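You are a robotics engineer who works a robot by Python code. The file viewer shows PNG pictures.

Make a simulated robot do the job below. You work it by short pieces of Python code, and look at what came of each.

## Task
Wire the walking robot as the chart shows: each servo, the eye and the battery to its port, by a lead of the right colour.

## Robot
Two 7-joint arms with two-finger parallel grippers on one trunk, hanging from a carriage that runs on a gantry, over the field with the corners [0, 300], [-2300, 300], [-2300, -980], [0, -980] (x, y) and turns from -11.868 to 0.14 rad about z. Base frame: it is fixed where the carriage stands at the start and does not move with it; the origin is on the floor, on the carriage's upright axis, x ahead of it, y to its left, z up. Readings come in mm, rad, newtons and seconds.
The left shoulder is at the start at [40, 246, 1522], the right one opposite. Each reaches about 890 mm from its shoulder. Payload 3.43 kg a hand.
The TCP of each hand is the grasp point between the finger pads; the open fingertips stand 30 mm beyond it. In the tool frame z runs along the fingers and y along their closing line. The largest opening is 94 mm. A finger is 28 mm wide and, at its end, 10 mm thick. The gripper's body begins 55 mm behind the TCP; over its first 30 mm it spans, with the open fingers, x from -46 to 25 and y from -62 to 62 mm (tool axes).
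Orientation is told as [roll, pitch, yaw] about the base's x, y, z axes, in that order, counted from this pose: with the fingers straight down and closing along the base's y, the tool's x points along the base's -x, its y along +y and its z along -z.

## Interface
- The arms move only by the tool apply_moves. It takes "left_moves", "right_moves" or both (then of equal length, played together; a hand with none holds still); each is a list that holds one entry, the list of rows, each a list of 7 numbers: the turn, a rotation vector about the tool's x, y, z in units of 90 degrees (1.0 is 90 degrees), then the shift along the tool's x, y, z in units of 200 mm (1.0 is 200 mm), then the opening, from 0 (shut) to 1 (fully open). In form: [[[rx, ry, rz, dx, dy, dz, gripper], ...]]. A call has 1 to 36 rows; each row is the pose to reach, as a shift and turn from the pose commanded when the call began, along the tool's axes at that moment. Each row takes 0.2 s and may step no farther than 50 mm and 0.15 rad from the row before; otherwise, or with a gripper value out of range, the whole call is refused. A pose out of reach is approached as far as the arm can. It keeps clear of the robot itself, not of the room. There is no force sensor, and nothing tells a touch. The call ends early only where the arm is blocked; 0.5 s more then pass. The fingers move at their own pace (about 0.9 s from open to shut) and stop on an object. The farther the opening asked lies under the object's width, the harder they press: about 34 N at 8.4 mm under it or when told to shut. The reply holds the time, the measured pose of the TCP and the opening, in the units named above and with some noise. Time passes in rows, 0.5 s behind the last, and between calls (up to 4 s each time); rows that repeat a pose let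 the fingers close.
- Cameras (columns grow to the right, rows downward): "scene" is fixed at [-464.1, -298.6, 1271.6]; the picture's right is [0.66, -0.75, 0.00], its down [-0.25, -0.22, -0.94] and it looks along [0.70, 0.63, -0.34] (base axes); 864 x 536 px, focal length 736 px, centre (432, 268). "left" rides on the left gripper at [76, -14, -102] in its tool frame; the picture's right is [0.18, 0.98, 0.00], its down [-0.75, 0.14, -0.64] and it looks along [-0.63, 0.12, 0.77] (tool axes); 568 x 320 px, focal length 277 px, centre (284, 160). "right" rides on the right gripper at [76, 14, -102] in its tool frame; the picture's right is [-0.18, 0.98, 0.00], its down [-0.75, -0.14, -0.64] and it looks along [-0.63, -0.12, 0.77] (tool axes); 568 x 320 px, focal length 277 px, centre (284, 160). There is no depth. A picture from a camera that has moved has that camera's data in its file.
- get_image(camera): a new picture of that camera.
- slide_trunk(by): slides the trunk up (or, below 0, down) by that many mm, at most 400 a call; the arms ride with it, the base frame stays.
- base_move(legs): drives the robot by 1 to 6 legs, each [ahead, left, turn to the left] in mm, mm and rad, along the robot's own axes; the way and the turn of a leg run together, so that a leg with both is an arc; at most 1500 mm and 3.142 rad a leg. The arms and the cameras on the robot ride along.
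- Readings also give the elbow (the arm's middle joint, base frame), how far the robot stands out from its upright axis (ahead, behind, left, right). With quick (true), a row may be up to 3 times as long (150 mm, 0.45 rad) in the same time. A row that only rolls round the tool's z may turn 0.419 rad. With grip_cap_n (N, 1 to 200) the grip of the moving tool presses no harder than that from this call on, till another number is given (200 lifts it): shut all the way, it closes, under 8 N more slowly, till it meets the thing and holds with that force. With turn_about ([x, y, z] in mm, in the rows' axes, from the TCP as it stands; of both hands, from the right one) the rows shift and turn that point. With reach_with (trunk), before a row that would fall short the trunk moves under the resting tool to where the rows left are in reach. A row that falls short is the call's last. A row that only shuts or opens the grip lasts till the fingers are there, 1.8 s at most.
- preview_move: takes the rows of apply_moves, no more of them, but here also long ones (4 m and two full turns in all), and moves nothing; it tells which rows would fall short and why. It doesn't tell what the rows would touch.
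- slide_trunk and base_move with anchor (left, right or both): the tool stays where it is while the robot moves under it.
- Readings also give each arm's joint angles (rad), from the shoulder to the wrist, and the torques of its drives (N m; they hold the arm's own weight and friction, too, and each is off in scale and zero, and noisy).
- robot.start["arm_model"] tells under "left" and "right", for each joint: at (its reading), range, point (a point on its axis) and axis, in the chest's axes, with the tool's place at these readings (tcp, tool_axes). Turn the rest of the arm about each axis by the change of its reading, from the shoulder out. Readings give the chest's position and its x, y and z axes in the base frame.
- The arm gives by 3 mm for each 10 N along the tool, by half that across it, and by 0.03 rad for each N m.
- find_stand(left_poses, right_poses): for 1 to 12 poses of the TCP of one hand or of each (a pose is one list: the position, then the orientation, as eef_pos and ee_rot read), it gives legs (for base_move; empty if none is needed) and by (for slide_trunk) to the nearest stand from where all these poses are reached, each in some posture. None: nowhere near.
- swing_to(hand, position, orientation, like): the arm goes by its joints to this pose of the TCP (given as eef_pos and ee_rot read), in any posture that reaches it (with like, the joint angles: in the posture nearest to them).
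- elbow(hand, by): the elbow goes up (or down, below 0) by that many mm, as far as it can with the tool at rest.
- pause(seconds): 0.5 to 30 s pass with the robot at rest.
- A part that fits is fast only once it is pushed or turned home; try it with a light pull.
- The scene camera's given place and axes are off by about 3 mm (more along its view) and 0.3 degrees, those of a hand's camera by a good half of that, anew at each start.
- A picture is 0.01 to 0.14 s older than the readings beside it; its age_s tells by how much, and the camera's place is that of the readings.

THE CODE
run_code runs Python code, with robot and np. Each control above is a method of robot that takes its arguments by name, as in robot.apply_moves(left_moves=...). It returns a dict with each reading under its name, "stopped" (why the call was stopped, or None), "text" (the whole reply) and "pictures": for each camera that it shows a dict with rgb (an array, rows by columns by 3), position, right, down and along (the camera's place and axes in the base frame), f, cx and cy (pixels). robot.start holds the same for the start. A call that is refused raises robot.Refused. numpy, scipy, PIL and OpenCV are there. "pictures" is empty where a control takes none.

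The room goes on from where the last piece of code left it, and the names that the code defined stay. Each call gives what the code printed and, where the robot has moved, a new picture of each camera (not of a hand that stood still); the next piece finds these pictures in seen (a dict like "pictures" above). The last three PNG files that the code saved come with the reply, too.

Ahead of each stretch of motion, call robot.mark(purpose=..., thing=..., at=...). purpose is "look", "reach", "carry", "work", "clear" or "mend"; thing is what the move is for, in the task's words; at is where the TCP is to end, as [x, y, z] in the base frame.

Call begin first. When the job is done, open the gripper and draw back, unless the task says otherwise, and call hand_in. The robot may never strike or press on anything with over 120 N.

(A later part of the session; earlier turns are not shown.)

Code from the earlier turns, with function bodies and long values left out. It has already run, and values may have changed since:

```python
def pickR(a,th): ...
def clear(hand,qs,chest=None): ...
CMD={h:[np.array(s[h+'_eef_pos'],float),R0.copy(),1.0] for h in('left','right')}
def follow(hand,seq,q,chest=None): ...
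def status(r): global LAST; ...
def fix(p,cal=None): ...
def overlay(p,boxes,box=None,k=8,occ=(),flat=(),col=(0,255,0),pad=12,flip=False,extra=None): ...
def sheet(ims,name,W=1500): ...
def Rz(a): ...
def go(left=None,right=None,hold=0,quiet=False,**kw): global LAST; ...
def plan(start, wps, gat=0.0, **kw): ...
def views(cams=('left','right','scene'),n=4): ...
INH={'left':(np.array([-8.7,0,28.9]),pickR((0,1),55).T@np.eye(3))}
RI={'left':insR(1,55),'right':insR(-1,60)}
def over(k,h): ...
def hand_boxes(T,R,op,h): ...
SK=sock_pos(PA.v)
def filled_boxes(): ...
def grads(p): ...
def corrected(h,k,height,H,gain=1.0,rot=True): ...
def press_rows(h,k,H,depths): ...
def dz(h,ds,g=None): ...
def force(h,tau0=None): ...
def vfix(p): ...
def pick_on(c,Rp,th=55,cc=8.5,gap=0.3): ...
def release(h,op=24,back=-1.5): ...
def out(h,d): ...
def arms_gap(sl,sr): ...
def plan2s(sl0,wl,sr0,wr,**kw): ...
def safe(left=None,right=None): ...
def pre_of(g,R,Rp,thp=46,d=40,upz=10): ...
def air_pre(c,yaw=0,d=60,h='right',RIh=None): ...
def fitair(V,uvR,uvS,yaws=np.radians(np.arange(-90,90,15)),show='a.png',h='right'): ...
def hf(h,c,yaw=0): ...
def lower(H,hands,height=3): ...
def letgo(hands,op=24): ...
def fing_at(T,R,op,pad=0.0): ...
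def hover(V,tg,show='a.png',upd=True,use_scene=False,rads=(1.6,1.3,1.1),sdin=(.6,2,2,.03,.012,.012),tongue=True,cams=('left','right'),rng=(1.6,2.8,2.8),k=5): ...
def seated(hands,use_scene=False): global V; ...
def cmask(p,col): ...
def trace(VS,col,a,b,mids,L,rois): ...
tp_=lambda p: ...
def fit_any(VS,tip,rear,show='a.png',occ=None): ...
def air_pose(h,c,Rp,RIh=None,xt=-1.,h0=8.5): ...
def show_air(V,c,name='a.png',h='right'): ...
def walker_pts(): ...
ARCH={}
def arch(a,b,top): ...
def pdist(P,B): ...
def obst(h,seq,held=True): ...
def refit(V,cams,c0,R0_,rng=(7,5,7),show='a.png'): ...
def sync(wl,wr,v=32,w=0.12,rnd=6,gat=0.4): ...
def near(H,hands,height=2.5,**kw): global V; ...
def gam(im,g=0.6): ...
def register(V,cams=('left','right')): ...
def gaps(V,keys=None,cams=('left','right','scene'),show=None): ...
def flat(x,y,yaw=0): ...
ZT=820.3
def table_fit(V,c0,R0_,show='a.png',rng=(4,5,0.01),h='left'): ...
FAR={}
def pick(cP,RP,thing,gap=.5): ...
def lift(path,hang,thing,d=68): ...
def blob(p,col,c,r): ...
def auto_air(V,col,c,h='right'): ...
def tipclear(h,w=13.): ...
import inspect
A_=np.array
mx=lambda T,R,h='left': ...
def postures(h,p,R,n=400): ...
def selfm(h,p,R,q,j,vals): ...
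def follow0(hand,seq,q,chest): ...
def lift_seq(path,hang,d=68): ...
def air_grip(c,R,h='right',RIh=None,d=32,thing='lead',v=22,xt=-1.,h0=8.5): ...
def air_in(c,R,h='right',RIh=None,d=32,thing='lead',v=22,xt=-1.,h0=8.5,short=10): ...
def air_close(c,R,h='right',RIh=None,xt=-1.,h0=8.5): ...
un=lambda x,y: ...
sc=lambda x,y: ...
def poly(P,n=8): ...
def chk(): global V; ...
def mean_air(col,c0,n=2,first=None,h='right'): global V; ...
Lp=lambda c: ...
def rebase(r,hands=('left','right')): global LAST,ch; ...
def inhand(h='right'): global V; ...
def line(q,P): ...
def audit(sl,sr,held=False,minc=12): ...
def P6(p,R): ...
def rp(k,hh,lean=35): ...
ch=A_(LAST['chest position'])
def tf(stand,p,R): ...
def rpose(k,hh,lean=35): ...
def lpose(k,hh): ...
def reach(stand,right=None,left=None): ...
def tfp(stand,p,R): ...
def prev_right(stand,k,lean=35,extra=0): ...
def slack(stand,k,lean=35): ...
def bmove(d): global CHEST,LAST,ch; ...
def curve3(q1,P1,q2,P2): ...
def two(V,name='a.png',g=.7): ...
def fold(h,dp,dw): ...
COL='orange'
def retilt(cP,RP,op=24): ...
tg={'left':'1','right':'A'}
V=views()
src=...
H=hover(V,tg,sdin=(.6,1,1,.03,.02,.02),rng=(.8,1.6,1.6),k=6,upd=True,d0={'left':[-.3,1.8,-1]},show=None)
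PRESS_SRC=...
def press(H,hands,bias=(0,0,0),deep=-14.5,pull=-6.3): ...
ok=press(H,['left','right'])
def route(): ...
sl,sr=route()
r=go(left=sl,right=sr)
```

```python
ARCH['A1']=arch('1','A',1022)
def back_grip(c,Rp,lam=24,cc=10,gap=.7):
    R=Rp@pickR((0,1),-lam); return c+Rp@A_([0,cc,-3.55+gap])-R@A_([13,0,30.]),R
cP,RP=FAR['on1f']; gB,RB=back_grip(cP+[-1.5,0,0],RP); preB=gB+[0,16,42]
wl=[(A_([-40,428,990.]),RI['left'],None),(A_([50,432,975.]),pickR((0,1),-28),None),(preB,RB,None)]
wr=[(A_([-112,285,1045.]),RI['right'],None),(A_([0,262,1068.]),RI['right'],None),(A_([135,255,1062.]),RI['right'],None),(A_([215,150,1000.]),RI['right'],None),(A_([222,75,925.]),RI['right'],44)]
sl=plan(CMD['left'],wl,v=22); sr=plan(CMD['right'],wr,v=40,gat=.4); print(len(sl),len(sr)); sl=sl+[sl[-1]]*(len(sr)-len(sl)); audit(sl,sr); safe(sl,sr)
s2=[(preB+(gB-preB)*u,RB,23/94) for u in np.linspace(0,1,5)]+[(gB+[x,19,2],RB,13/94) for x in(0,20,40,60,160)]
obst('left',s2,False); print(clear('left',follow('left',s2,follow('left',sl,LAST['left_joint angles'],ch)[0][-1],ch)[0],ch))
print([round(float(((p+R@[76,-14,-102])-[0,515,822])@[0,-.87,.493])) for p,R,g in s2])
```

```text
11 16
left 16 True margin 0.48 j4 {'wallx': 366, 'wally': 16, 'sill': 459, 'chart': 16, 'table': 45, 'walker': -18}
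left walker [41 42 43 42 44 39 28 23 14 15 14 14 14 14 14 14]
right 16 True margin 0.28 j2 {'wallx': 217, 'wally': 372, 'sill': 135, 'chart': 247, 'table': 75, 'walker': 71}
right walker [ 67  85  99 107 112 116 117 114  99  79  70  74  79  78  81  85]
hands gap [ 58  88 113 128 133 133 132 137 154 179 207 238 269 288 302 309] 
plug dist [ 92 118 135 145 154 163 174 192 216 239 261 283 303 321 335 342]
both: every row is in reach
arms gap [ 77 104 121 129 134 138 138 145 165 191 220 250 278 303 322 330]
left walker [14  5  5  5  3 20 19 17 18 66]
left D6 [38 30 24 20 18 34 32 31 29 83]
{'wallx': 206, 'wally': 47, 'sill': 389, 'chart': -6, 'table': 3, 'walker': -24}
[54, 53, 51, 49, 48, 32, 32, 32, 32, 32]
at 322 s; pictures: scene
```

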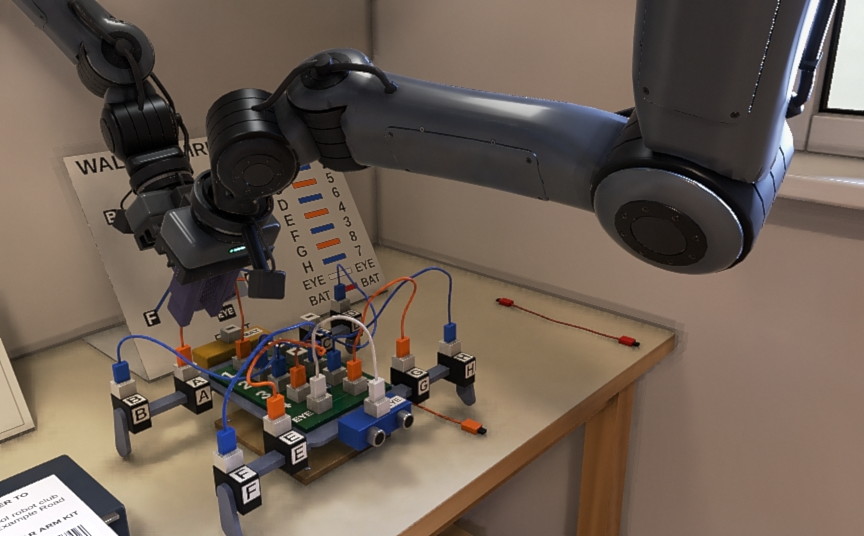

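```python
Wp=walker_pts()
def worst(p,R,op):
    B=hand_boxes(p,R,op,'left'); o=[]
    for i,b in enumerate(B):
        d=[pdist(w[None],[b]) for w in Wp]; j=int(np.argmin(d)); o.append((round(d[j],1),i,Wp[j].round().tolist()))
    return sorted(o)[:3]
for u in(0,.25,.5,1): print(worst(preB+(gB-preB)*u,RB,23))
V=views(); qL=fix(V['left'])
box=lambda k:(SK[k]+[2.5,-10.5,-29.5],np.eye(3),A_([13.5,21.5,15.5]))
sheet([gam(overlay(qL,[box('C'),box('D')],(380,0,568,150),7),.6)],'a.png')
```

```text
[(np.float64(13.8), 2, [101.0, 389.0, 863.0]), (np.float64(16.2), 3, [101.0, 389.0, 894.0]), (np.float64(22.3), 0, [66.0, 375.0, 863.0])]
[(np.float64(5.1), 2, [101.0, 389.0, 863.0]), (np.float64(14.2), 3, [101.0, 389.0, 894.0]), (np.float64(15.5), 0, [66.0, 375.0, 863.0])]
[(np.float64(5.3), 2, [101.0, 389.0, 863.0]), (np.float64(14.7), 0, [66.0, 375.0, 863.0]), (np.float64(14.8), 3, [101.0, 389.0, 894.0])]
[(np.float64(3.5), 3, [101.0, 389.0, 863.0]), (np.float64(10.2), 2, [101.0, 389.0, 863.0]), (np.float64(11.2), 4, [16.0, 420.0, 894.0])]
at 322 s; pictures: a.png
```

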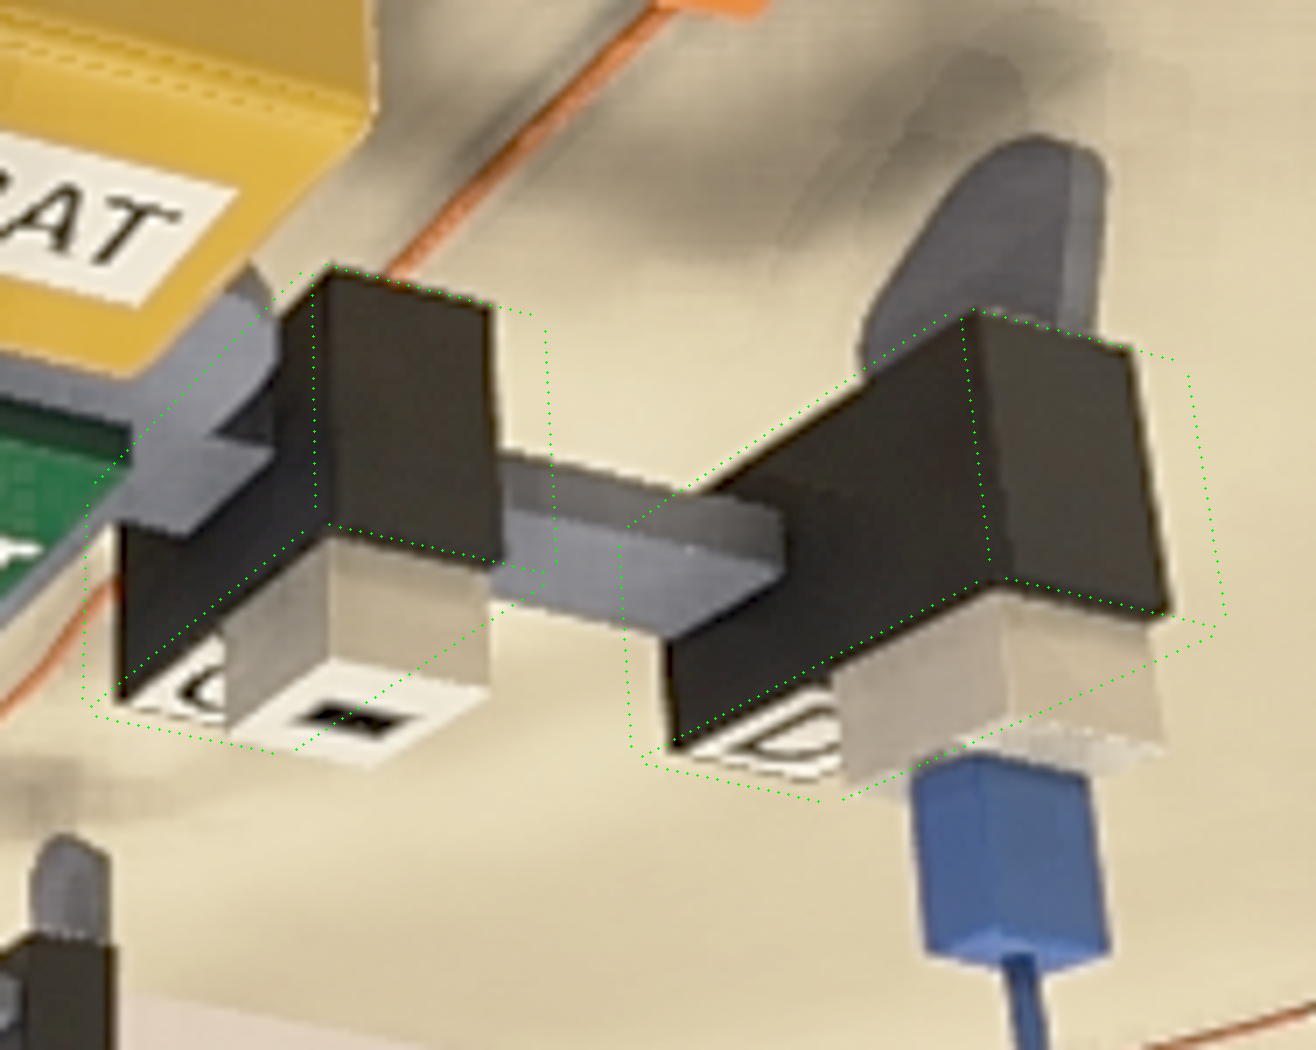

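```python
gB,RB=back_grip(cP+[-1.5,0,0],RP,cc=12); preB=gB+[0,20,42]
wl=[(A_([-40,428,990.]),RI['left'],None),(A_([50,436,975.]),pickR((0,1),-28),None),(preB,RB,None)]
sl=plan(CMD['left'],wl,v=20); sl=sl+[sl[-1]]*(len(sr)-len(sl)); audit(sl,sr,minc=9); safe(sl,sr)
robot.mark(purpose='reach',thing='orange lead under the legs',at=gB.tolist())
r=go(left=sl,right=sr); print(r['left_elbow'])
V=views(); cP,RP=table_fit(V,cP,RP)
```

```text
left 16 True margin 0.48 j4 {'wallx': 366, 'wally': 16, 'sill': 463, 'chart': 11, 'table': 45, 'walker': -17}
left walker [40 42 43 42 43 45 35 27 25 18 20 18 18 18 18 18]
right 16 True margin 0.28 j2 {'wallx': 217, 'wally': 372, 'sill': 135, 'chart': 247, 'table': 75, 'walker': 71}
right walker [ 67  85  99 107 112 116 117 114  99  79  70  74  79  78  81  85]
hands gap [ 58  87 112 128 136 138 139 143 160 186 214 244 274 294 308 315] 
plug dist [ 92 116 133 143 153 162 173 190 214 240 265 288 308 326 340 347]
both: every row is in reach
arms gap [ 77 103 120 130 138 142 143 150 171 197 226 255 284 309 328 335]
l [ 74.5 425.3 896. ] err [ 0.3 -0.7  0.3] [-4. -2. -1.] op 22.7 q [ 0.88  1.24 -1.72  1.63 -0.61  0.14  0.36]
r [223.6  75.5 925.8] err [1.6 0.5 0.8] [0. 5. 5.] op 43.7 q [ 0.8   0.29 -1.22  1.16 -0.95 -0.16  0.48]
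t 325.6 chest [-261.6, 44.5, 1438.9]
[-124.0, 602.8, 1347.8]
  fit [(104, 0.23)] sd [0.04 0.08 0.05] [0.1 0.1 0.3]
plug [ 76.27 392.33 823.84] yaw 3.5
at 326 s; pictures: scene, right, left, a.png
```

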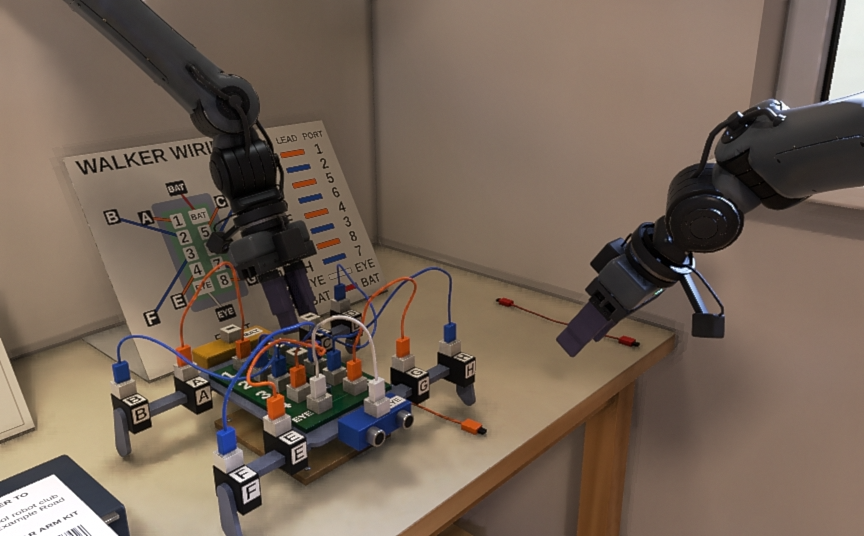

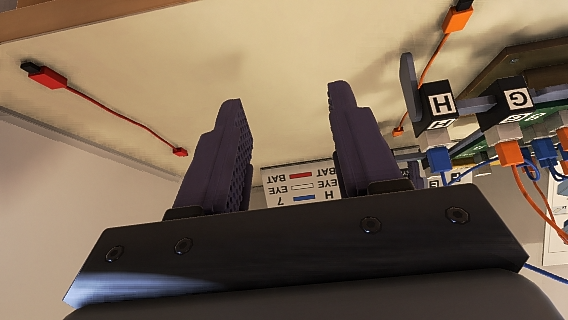

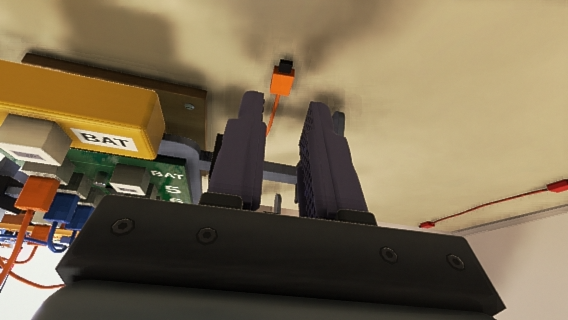

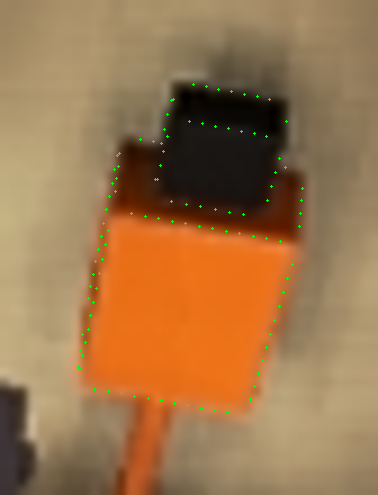

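```python
gB,RB=back_grip(cP+[-1.2,0,0],RP,cc=12.3); print(worst(gB,RB,23))
seq=plan(CMD['left'],[(gB,RB,None)],v=16); audit(seq,None,minc=5); safe(seq)
r=go(left=seq+[seq[-1],(gB,RB,0.0)]); assert 11.5<r['left_opening']<14.2 and not r['stopped']
cD,RD2=flat(238,412,np.radians(-14)); gD,RDd=back_grip(cD,RD2,cc=12.3)
seq=plan(CMD['left'],[(gB+[3,17,2],RB,None),(gB+[22,20,2.5],RB,None),(gB+[85,20,2.5],RB,None),(gD+[-10,0,2],RDd,None),(gD,RDd,None)],v=22,rnd=1.5); audit(seq,None,minc=-10); safe(seq)
print([round(float(((p+R@[76,-14,-102])-[0,515,822])@[0,-.87,.493])) for p,R,g in seq])
assert min(float(((p+R@[76,-14,-102])-[0,515,822])@[0,-.87,.493]) for p,R,g in seq)>27
robot.mark(purpose='carry',thing='orange lead out from under the legs',at=gD.tolist())
r=go(left=seq)
V=views(); sheet([gam(overlay(fix(V['right']),[],(330,0,520,200),4.5),.7),gam(overlay(fix(V['scene']),[],(340,290,500,450),5.5),.8)],'a.png',1800)
```

```text
[(np.float64(4.1), 3, [101.0, 389.0, 863.0]), (np.float64(10.4), 2, [101.0, 389.0, 863.0]), (np.float64(11.9), 4, [16.0, 420.0, 894.0])]
left 5 True margin 0.85 j5 {'wallx': 366, 'wally': 48, 'sill': 456, 'chart': 9, 'table': 3, 'walker': -24}
left walker [13  8  8  4  4]
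left D6 [38 29 23 20 19]
l [ 74.8 404.  854.4] err [ 0.5 -0.9  0.7] [-3. -2.  5.] op 12.4 q [ 0.84  1.12 -1.77  1.52 -0.53  0.14  0.36]
r [222.7  75.4 924. ] err [ 0.7  0.4 -1. ] [0. 5. 5.] op 43.7 q [ 0.8   0.29 -1.22  1.15 -0.94 -0.16  0.48]
t 327.6 chest [-261.7, 43.6, 1444.2]
left 11 True margin 0.49 j4 {'wallx': 194, 'wally': 65, 'sill': 377, 'chart': -8, 'table': 3, 'walker': -21}
left walker [11 19 20 19 19 25 41 54 67 77 81]
left D6 [24 32 33 32 33 44 55 68 83 94 99]
[40, 32, 30, 30, 30, 30, 29, 29, 29, 29, 29]
l [240.6 423.3 854.2] err [-0.5 -1.   0.5] [-1. -4.  1.] op 12.4 q [ 1.07  0.55 -2.02  0.59 -0.78  0.7   0.02]
r [222.7  75.2 924. ] err [ 0.7  0.2 -1. ] [0. 5. 5.] op 43.7 q [ 0.8   0.29 -1.22  1.15 -0.95 -0.16  0.48]
t 330.4 chest [-263.0, 45.1, 1440.4]
at 330 s; pictures: scene, left, a.png
```

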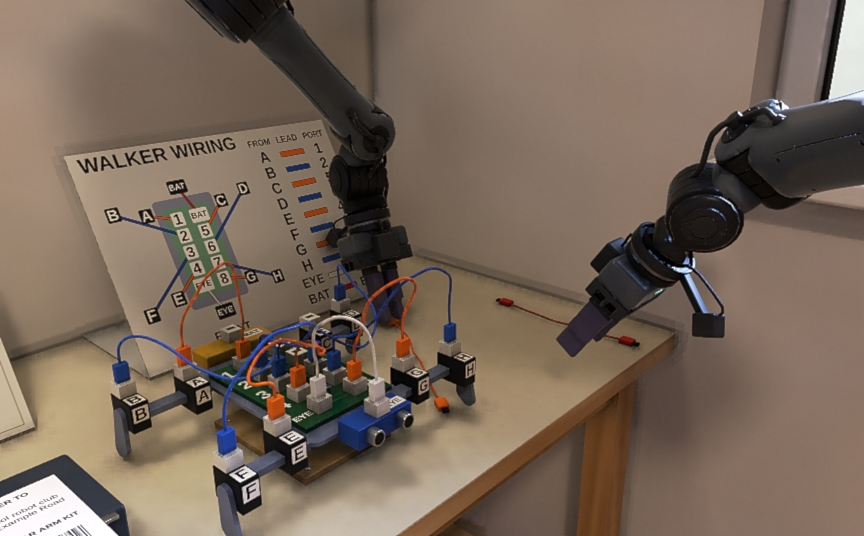

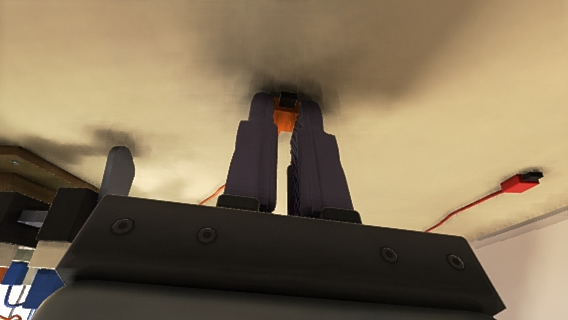

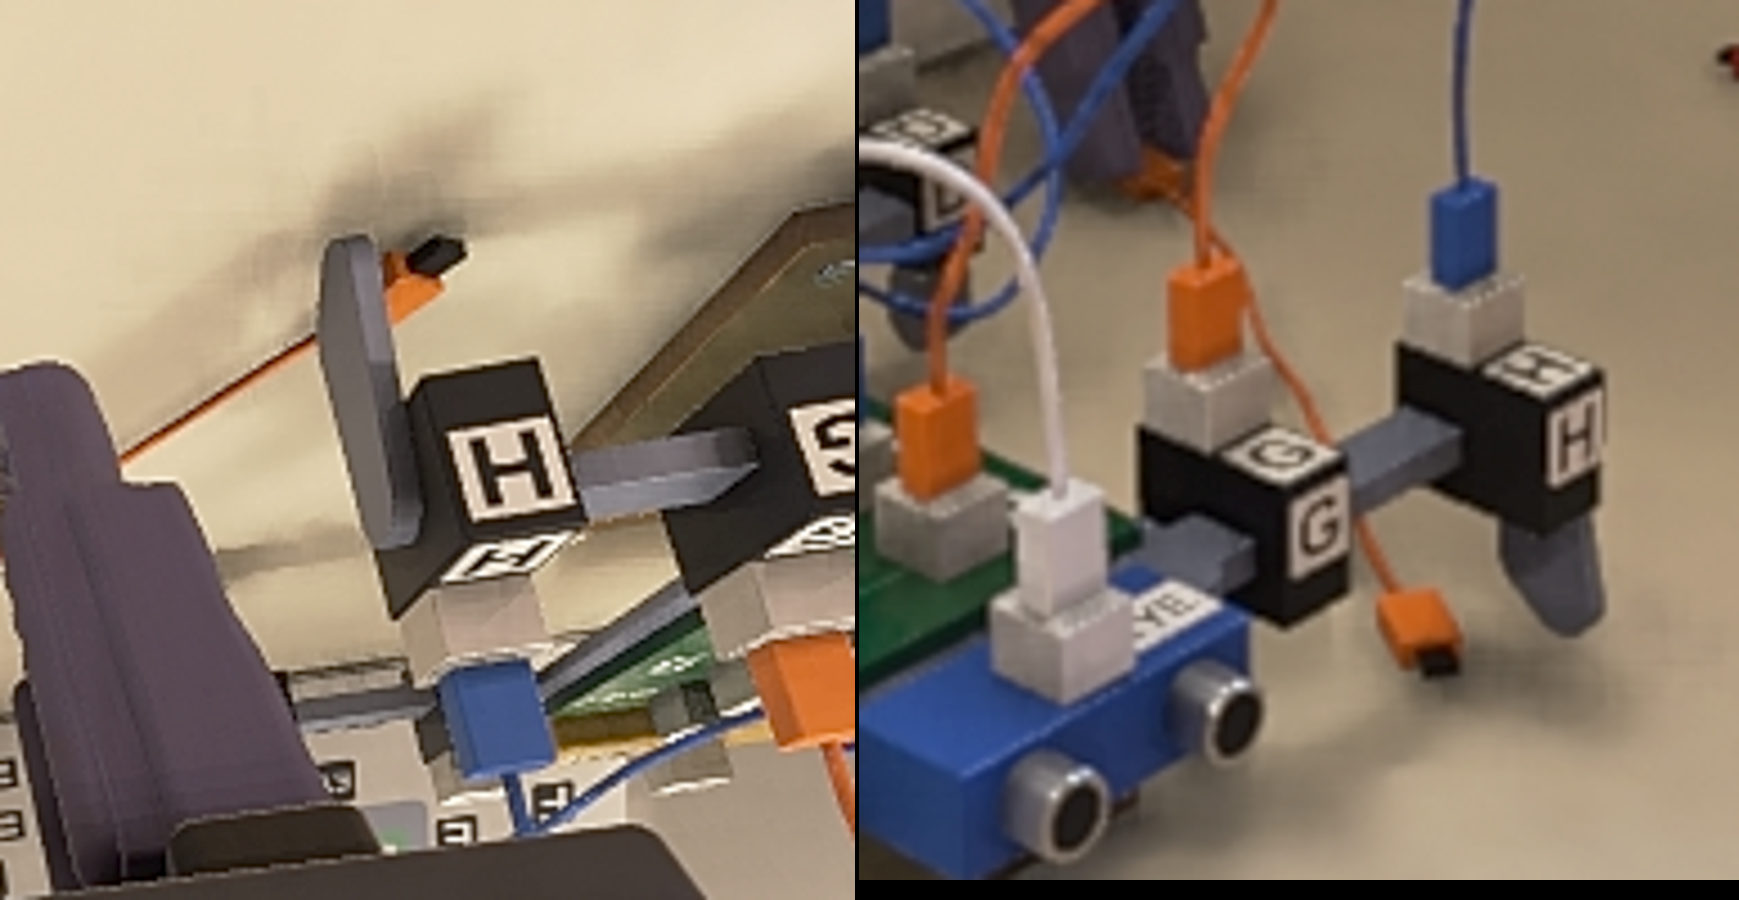

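```python
cP,RP=flat(238,411.5,np.radians(-16))
g0,R0a=back_grip(cP,RP,lam=8,cc=12,gap=5); g1,R1=pick_on(cP+RP@[0,-7,0],RP,th=22,gap=6); gL,RL=pick_on(cP,RP,gap=.5)
start=[CMD['left'][0],CMD['left'][1],26/94]
seq=plan(start,[(g0,R0a,None),(g1,R1,None),(gL-12*RL[:,2]+[0,0,5],RL,None)],v=25,w=.125,rnd=2); audit(seq,None,minc=-10); safe(seq)
low=[round(float(min((p+R@[x,0,30])[2] for x in(-13,13))-ZT),1) for p,R,g in seq]; print(low); assert min(low)>.6
robot.mark(purpose='reach',thing='orange lead (slanted grip)',at=gL.tolist())
r=go(left=[tuple(start)],quiet=True); r=go(left=seq)
V=views(); cP,RP=table_fit(V,cP,RP)
```

```text
left 14 True margin 0.18 j5 {'wallx': 195, 'wally': 138, 'sill': 190, 'chart': 2, 'table': 3, 'walker': 14}
left walker [78 73 66 60 56 52 49 48 46 39 36 36 31 24]
left H7 [242 231 218 207 196 182 164 139 111  82  56  37  26  22]
[1.2, 2.5, 4.4, 6.2, 6.6, 6.0, 5.8, 6.0, 6.6, 7.5, 8.8, 10.4, 11.7, 12.4]
l [230.1 384.1 860.7] err [-0.1 -0.1  0.2] [-1.  1. -1.] op 26.8 q [ 1.    0.13 -2.14  0.72 -1.32 -0.78  0.73]
r [222.6  75.2 924.1] err [ 0.6  0.2 -0.9] [0. 5. 5.] op 43.7 q [ 0.81  0.29 -1.22  1.16 -0.95 -0.16  0.48]
t 334.5 chest [-262.9, 44.1, 1440.3]
  fit [(120, 0.22)] sd [0.03 0.05 0.05] [0.1 0.1 0.2]
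plug [238.03 413.2  823.84] yaw -19.6
at 334 s; pictures: scene, left, a.png
```

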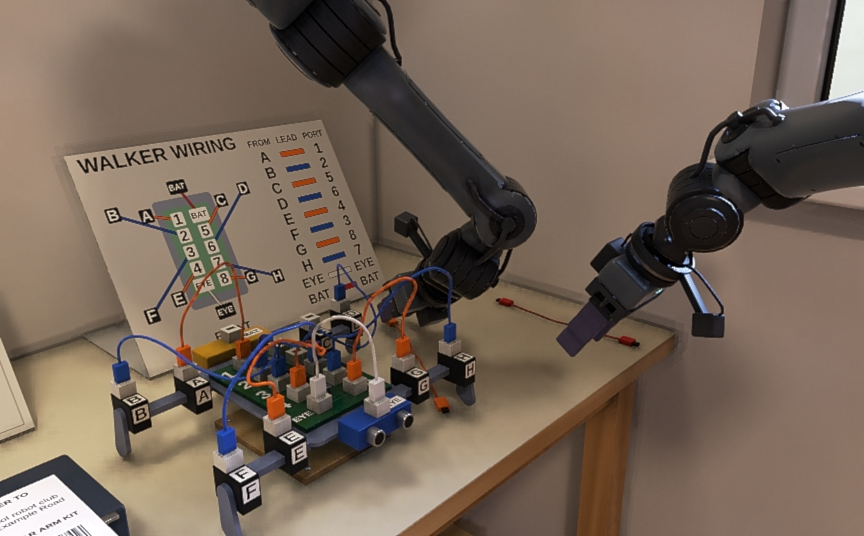

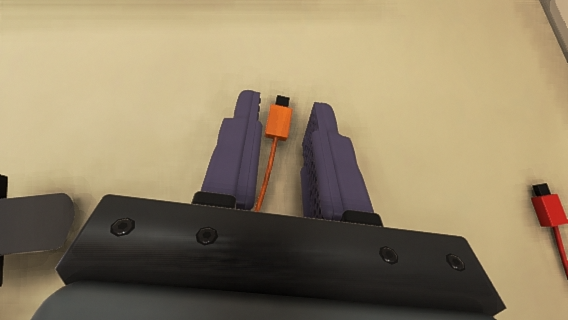

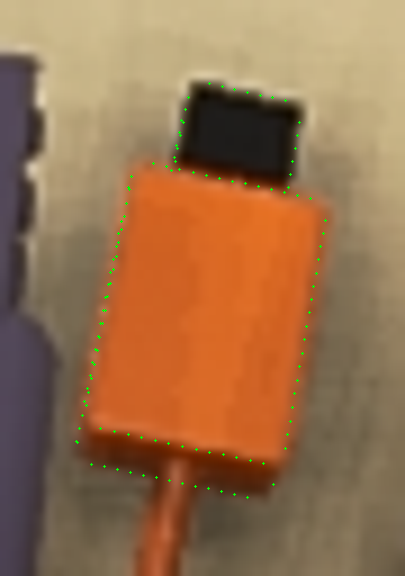

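```python
RG=Rz(np.radians(-16.8)); gL,RL=pick_on(cP+RG@[0,-.4,0],RG,gap=.6)
seq=plan(CMD['left'],[(gL,RL,None)],v=14,w=.06); audit(seq,None); safe(seq)
r=go(left=seq+[seq[-1],(gL,RL,0.0)]); assert 11.5<r['left_opening']<14.2
INH['left']=(np.array([-9.2,0,30.2]),pickR((0,1),55).T)
hang=(226,190,885)
sl,sr=lift_seq([((242,418,875),48,-12),((240,398,995),12,-4),((232,315,1070),-22,5),((226,222,1077),-35,12)],hang,d=72)
audit(sl,sr,'left'); safe(sl,sr)
robot.mark(purpose='carry',thing='orange lead',at=sl[-1][0].tolist())
r=go(left=sl,right=sr); print(r['left_elbow'])
```

```text
left 4 True margin 0.17 j5 {'wallx': 227, 'wally': 284, 'sill': 192, 'chart': 94, 'table': 2, 'walker': 14}
left walker [23 22 21 20]
left H7 [22 22 22 22]
l [231.9 395.8 848.5] err [-0.6  0.8 -0.2] [-0.  2.  5.] op 12.8 q [ 0.98  0.13 -2.16  0.67 -1.24 -0.76  0.67]
r [222.6  75.1 924. ] err [ 0.6  0.1 -1. ] [0. 5. 5.] op 43.7 q [ 0.81  0.29 -1.22  1.16 -0.95 -0.16  0.48]
t 336.3 chest [-262.9, 44.0, 1440.3]
left 17 True margin 0.11 j5 {'wallx': 202, 'wally': 81, 'sill': 194, 'chart': 96, 'table': 15, 'walker': 18}
left walker [ 36  46  61  75  94 108 115 122 130 138 145 153 163 176 176 170 167]
right 17 True margin 0.54 j5 {'wallx': 213, 'wally': 580, 'sill': 134, 'chart': 397, 'table': 60, 'walker': 79}
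right walker [85 85 85 85 85 85 85 85 85 85 85 85 85 81 78 75 73]
hands gap [ 97 118 140 174 210 241 260 271 277 280 274 260 243 211 178 155 143] 
plug dist [330 327 324 322 319 319 318 316 310 301 293 286 277 257 236 224 219]
both: every row is in reach
arms gap [108 130 160 189 218 246 264 274 279 282 274 263 249 219 188 165 153]
l [ 220.7  248.4 1095.3] err [-0.1  2.1 -1.2] [-0. -5.  3.] op 12.8 q [ 1.3   1.04 -1.6   1.83 -0.85  0.15  0.96]
r [226.7 100.  909.6] err [ 0.7 -0.8  0. ] [0. 5. 5.] op 43.7 q [ 0.81  0.2  -1.24  1.04 -0.91 -0.15  0.45]
t 340.2 chest [-261.6, 44.4, 1438.7]
[-36.0, 565.3, 1385.6]
at 340 s; pictures: scene, right, left
```

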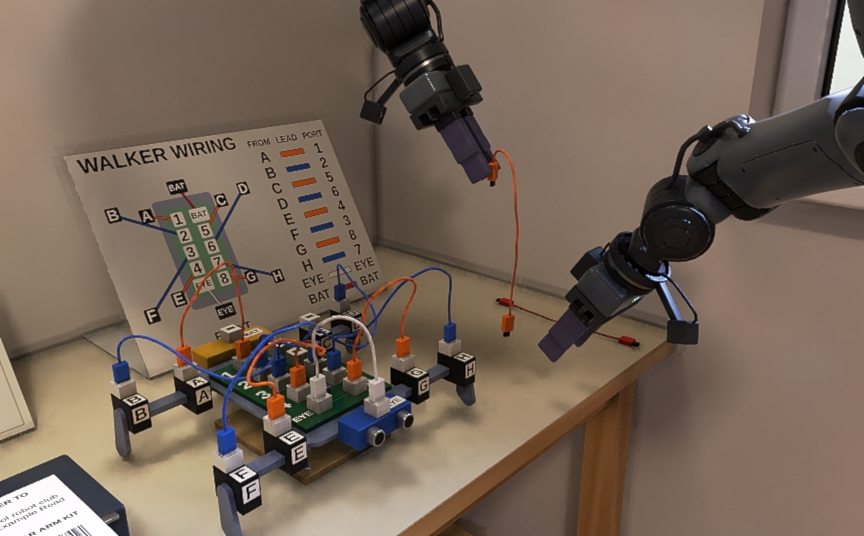

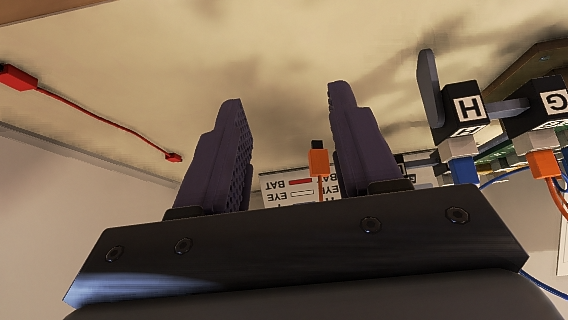

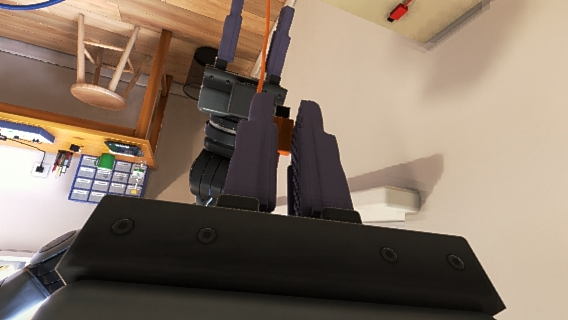

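```python
robot.pause(seconds=3.5)
V=views(); print([blob(V[c],'orange',A_(hang),r_) for c,r_ in(('right',110),('scene',55))])
cA,RA=auto_air(V,'orange',A_(hang))
```

```text
[[array([309.15, 158.28])], [array([514., 304.]), array([514.91, 325.93])]]
[219.29 179.02 894.67] [array([ 0.2, -0.8]), array([ 0. , -0.5])]
  fit [(98, 0.29), (45, 0.21)] sd [0.05 0.07 0.13] [0.7 0.9 0.3]
start yaw -15.0 plug [219.6  180.65 894.85] yaw -15.3 axis [ 0.    0.02 -1.  ]
at 345 s; pictures: scene, a.png
```

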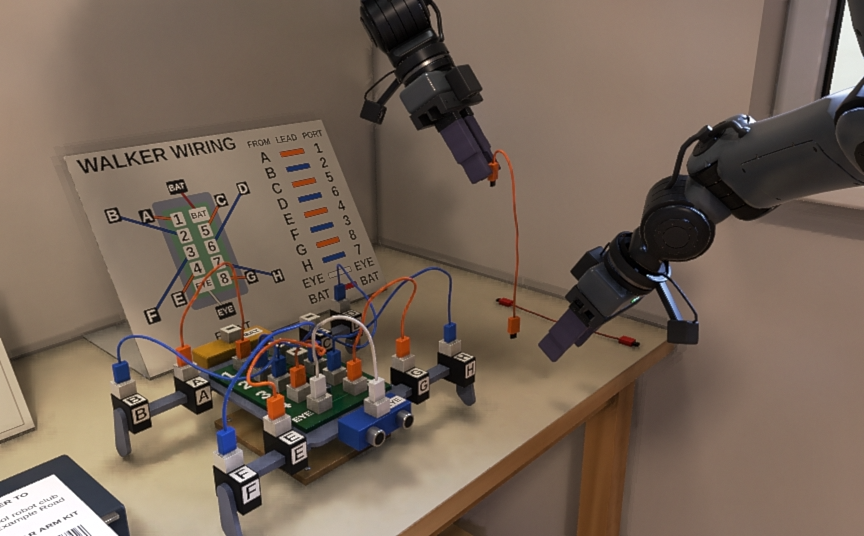

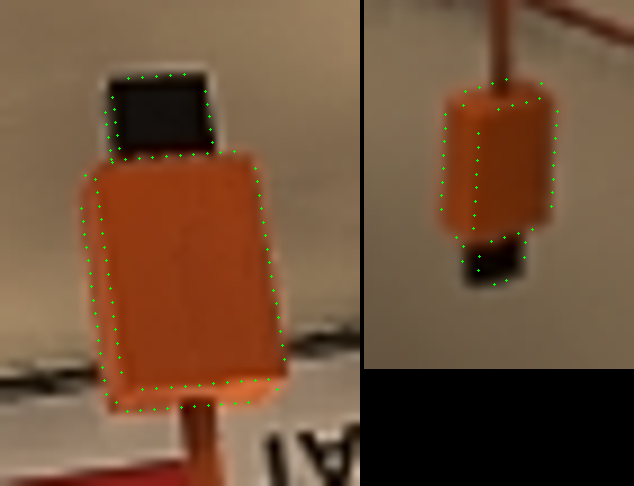

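```python
r=air_in(cA,RA,thing='orange lead',short=18,d=36,h0=10)
V=views(); cA2,RA2=refit(V,['right','scene'],cA,RA,rng=(6,3,4),show='b.png')
if np.linalg.norm(cA2-cA)<5:
    r=air_close(cA2,RA2,h0=10); assert 11.5<r['right_opening']<14.2
    inhand()
```

```text
right 5 True margin 0.59 j5 {'wallx': 218, 'wally': 536, 'sill': 142, 'chart': 355, 'table': 61, 'walker': 47}
right walker [69 62 54 49 48]
l [ 222.2  246.8 1096.3] err [ 1.4  0.5 -0.2] [-0. -5.  3.] op 12.8 q [ 1.3   1.04 -1.6   1.83 -0.85  0.15  0.96]
r [208.9 146.3 919.6] err [-1.2  0.8  1.1] [-3. -0.  0.] op 43.7 q [ 0.7   0.19 -1.21  1.22 -0.74 -0.4   0.68]
t 346.0 chest [-262.0, 44.1, 1440.4]
  fit [(121, 0.18), 0] sd [0.06 0.24 0.55] [0.7 0.6 0.2]
shift [1.49 0.44 1.28] turn [ 0.91  2.56 -0.55] at [221.38 181.5  894.43]
l [ 222.2  246.8 1096.3] err [ 1.4  0.5 -0.2] [-0. -5.  3.] op 12.8 q [ 1.3   1.04 -1.6   1.83 -0.85  0.15  0.96]
r [215.1 163.6 917.6] err [-0.4 -0.  -0.2] [ 0. -3. -1.] op 12.8 q [ 0.69  0.15 -1.22  1.19 -0.68 -0.42  0.68]
t 348.1 chest [-262.0, 44.0, 1440.4]
  fit [(84, 0.25), (6, 0.28)] sd [0.08 0.22 0.45] [0.6 1.1 0.3]
shift [-0.4   1.72  2.04] turn [-1.06  0.27 -0.27] at [221.39 183.7  892.78]
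right in tool [-1.9  0.  32.5] finger over the socket top when home: 6.6 lowest 3.1 at -13.5
at 348 s; pictures: scene, right, b.png, a.png
```

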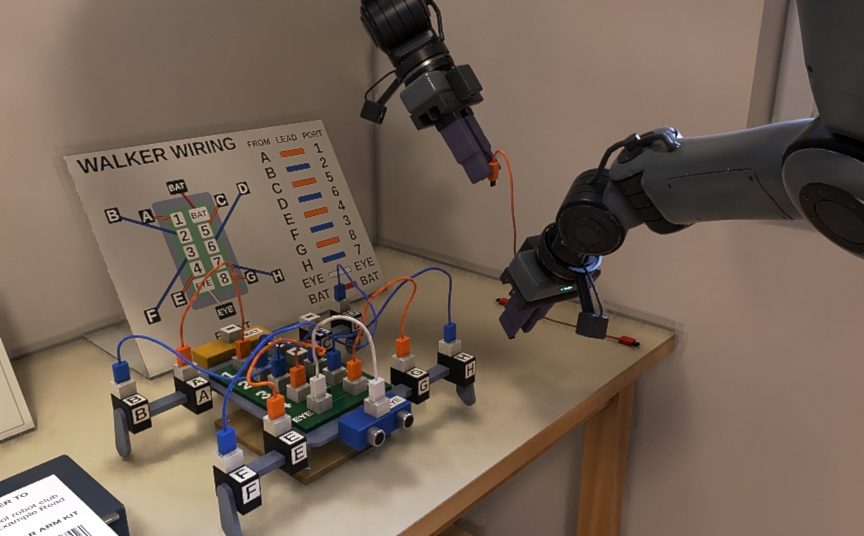

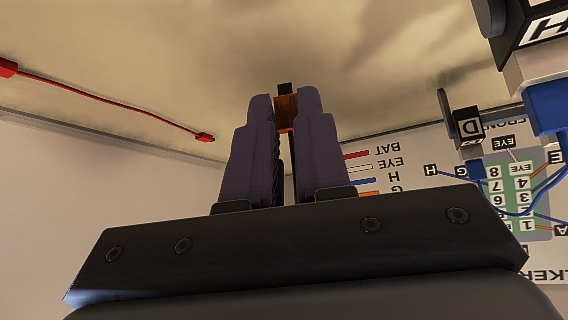

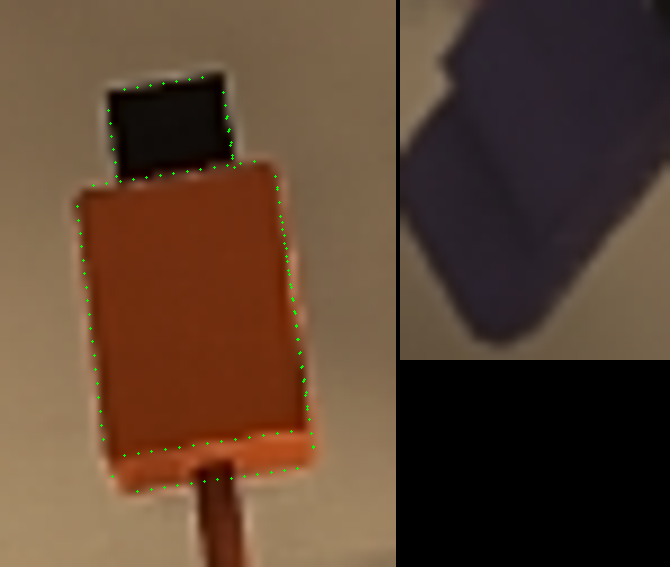

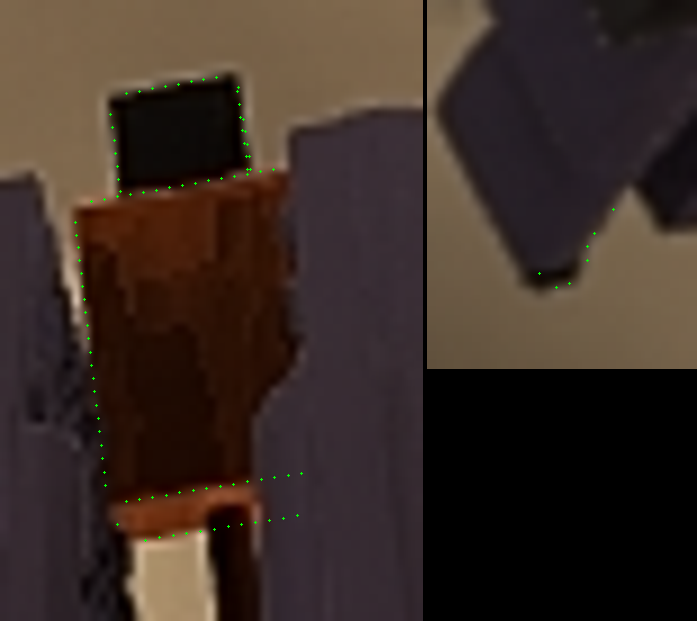

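```python
tg={'left':'5'}
wl=[hf('left',(185,295,1052),.1),hf('left',(80,335,1008)),hf('left',(3,322,966)),hf('left',over('5',22))]
wr=[hf('right',(215,215,958),-.12),hf('right',(175,270,1000)),hf('right',(100,283,992)),hf('right',(78,285,983))]
sl,sr=sync(wl,wr,v=30,rnd=5); audit(sl,sr,True); safe(sl,sr)
```

```text
left 13 True margin 0.47 j4 {'wallx': 231, 'wally': 25, 'sill': 249, 'chart': 97, 'table': 110, 'walker': 17}
left walker [164 159 154 130 110  94  81  69  68  57  41  29  24]
left A1 [250 245 229 210 187 164 143 118  91  63  38  20  13]
right 13 True margin 0.41 j2 {'wallx': 232, 'wally': 417, 'sill': 161, 'chart': 281, 'table': 77, 'walker': 52}
right walker [67 74 76 79 79 82 88 91 90 91 84 79 78]
hands gap [83 78 84 96 86 79 76 78 77 74 69 66 65] 
plug dist [178 158 138 123 113 108 109 111 110 108 105 103 102]
both: every row is in reach
arms gap [93 88 89 93 95 93 94 96 93 90 82 73 68]
at 348 s; pictures: scene
```

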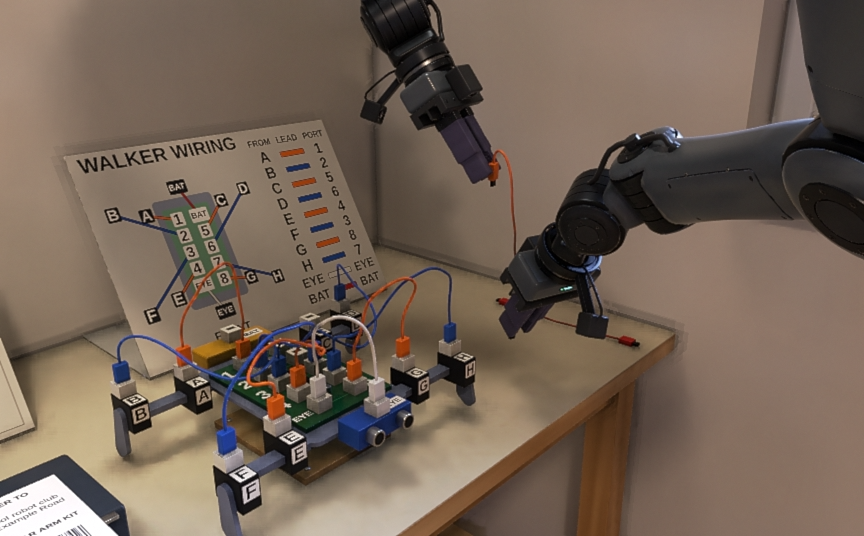

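```python
robot.mark(purpose='carry',thing='orange lead to 5',at=sl[-1][0].tolist())
r=go(left=sl,right=sr); print(r['left_elbow'])
```

```text
l [-10.6 340.3 960.8] err [-0.3  1.4  1.4] [-0. -1.  3.] op 12.8 q [ 0.9   1.42 -1.8   2.03 -0.51  0.12  0.39]
r [  78.8  264.6 1009.2] err [0.6 0.3 1.1] [ 4. -3. -4.] op 12.8 q [ 0.73  0.02 -1.28  1.47 -0.96 -0.58  0.88]
t 351.2 chest [-262.0, 44.0, 1440.2]
[-167.7, 622.2, 1383.9]
at 351 s; pictures: scene, right, left
```

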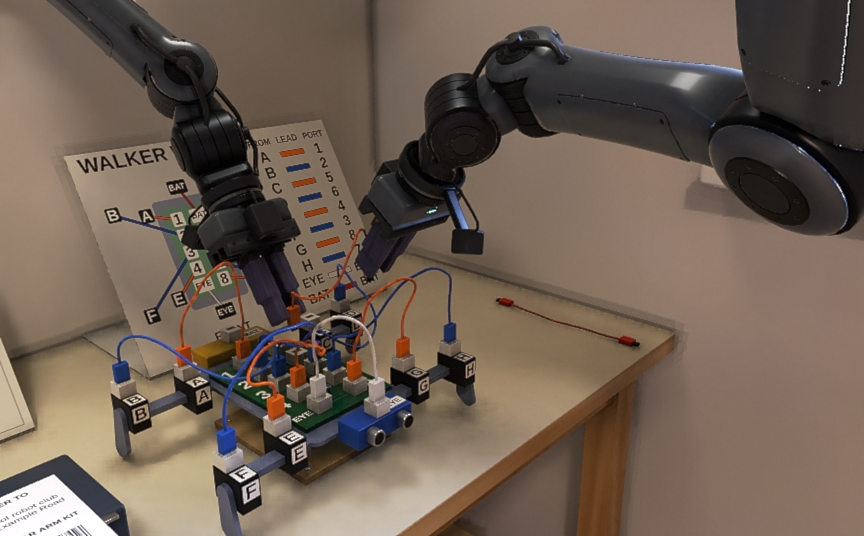

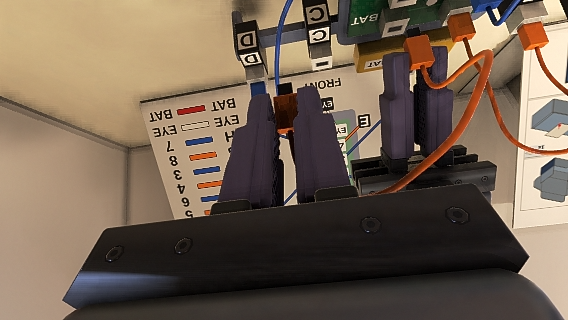

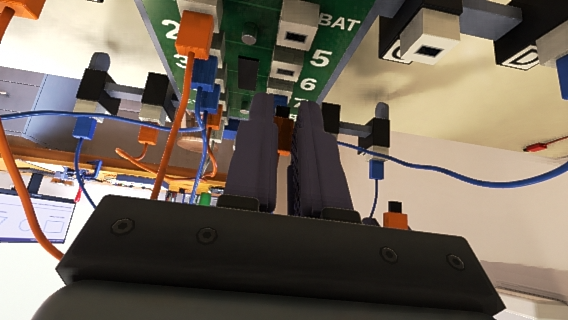

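```python
def hov(**kw):
    # fit from two starts and keep the one with more edge points, updating the in-hand pose only from that
    global V
    V=views(); import io,contextlib; best=None; I0=dict(INH)
    for d0 in(None,{h:[.3,1.2,0] for h in('left','right')}):
        INH.update(I0); f=io.StringIO()
        with contextlib.redirect_stdout(f): Hh=hover(V,tg,d0=d0,**{**kw,'show':None})
        t=f.getvalue(); sc=sum(n*(0.8-e) for n,e in eval(t[t.index('['):t.index(" d [")]))
        if best is None or sc>best[0]: best=(sc,d0)
    INH.update(I0); return hover(V,tg,d0=best[1],**kw)
def near(H,hands,height=2.5,**kw):
    lower(H,hands,height); return hov(rng=(.4,.8,.8),k=6,sdin=(.3,.4,.4,.01,.01,.01),**kw)
H=hov(sdin=(.6,2,2,.05,.012,.012)); tipclear('left')
```

```text
fit [(1031, 0.31), (523, 0.26)] d [array([ 0.7,  0.5, -0.6,  0.4, -1. ,  0.5]), array([ 0.1,  0.1,  0.4, -4.6,  0.6,  0.5])]
left 5 tip-slot [ 0.87  2.38 25.  ] tilt [ 0.3 -1.   0.1] inhand change [ 0.04 -2.23  0.44] [ 0.3  0.1 -0.9] sd [0.06 0.05 0.11]
left in tool [-10.1   0.   28.1] finger over the socket top when home: 1.3 lowest -5.0 at 17.8
at 351 s; pictures: a.png
```

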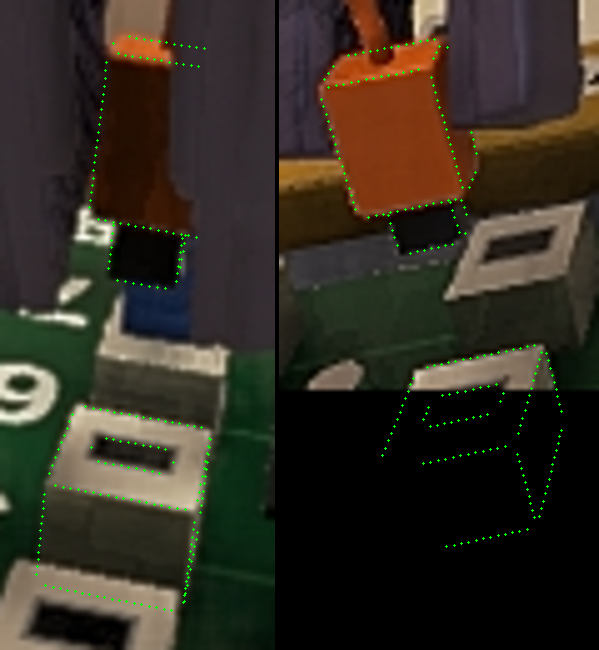

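```python
H=near(H,['left'])
```

```text
l [-10.6 336.5 935.9] err [-0.1 -0.2 -0.9] [-1. -1. -3.] op 12.8 q [ 0.97  1.36 -1.94  1.97 -0.46  0.14  0.39]
r [  78.7  264.9 1009.3] err [0.5 0.6 1.2] [ 4. -3. -4.] op 12.8 q [ 0.73  0.01 -1.28  1.48 -0.97 -0.58  0.88]
t 352.5 chest [-261.6, 43.6, 1438.4]
  fit [(1116, 0.33), (407, 0.26)] d [array([-0.1,  0.9,  0.7,  0.1, -0.6,  2.3]), array([ 0.2, -0.1,  0.2, -3.1,  1.5,  1.6])]
left 5 tip-slot [-0.78 -1.59  1.57] tilt [-0.5 -0.  -0.2] inhand change [-0.02  0.06 -0.22] [-0.5 -0.1 -0. ] sd [0.05 0.05 0.1 ]
at 353 s; pictures: scene, left, a.png
```

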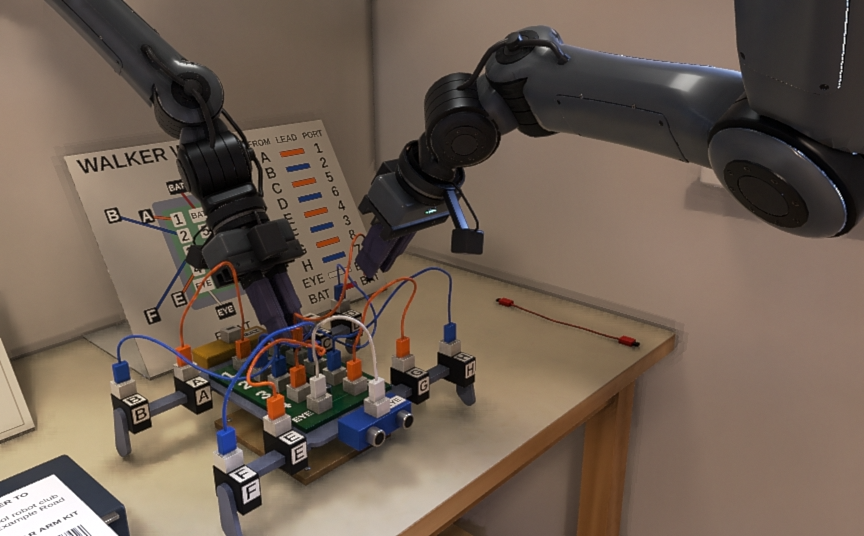

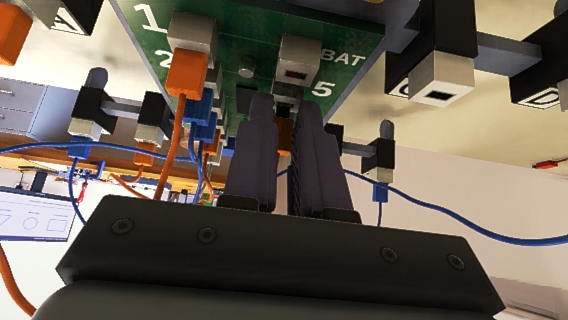

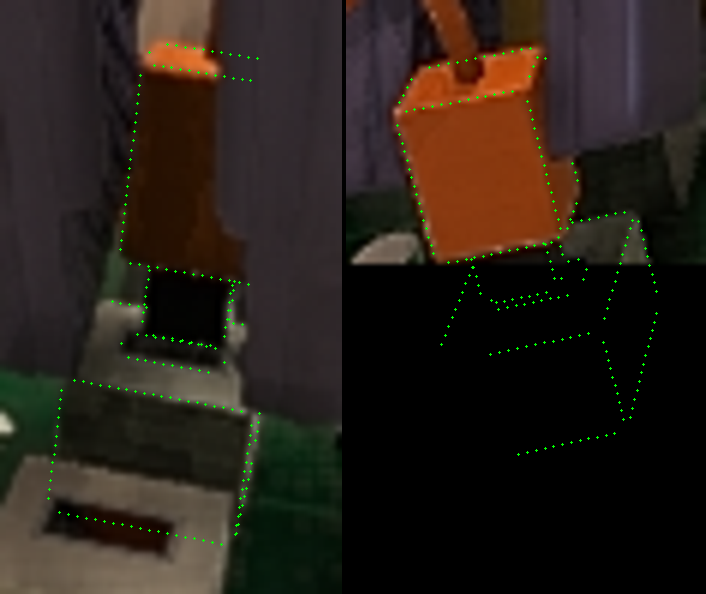

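```python
ok=press(H,['left']); print(ok)
if ok:
    V=views(); H2=hover(V,tg,rng=(.4,.8,.8),k=8,sdin=(.3,1,1,.04,.01,.01),tongue=False,upd=False,show='b.png'); chk()
```

```text
entered (cmd -6) {'left': -3.6} [-5.8]
pressed {'left': -7.6} [-21.2]
pulled (cmd -6.3) {'left': -8.4} [1.4]
True
  fit [(1078, 0.33), (381, 0.28)] d [array([-0.3,  0.3,  1.4,  0.8,  1.2, -0.4]), array([ 0.4, -0.3,  0.7, -2.6,  0.5, -0.1])]
left 5 tip-slot [ 0.15 -0.53 -7.72] tilt [-0.7  0.2 -0.3] inhand change [-0.06 -0.09 -0.21] [-0.3  0.1  0.3] sd [0.06 0.06 0.13]
5 gap ['l 0.24(0.07)', 'r 0.07(0.13)', 's 0.19(0.14)']
at 356 s; pictures: scene, left, b.png, a.png
```

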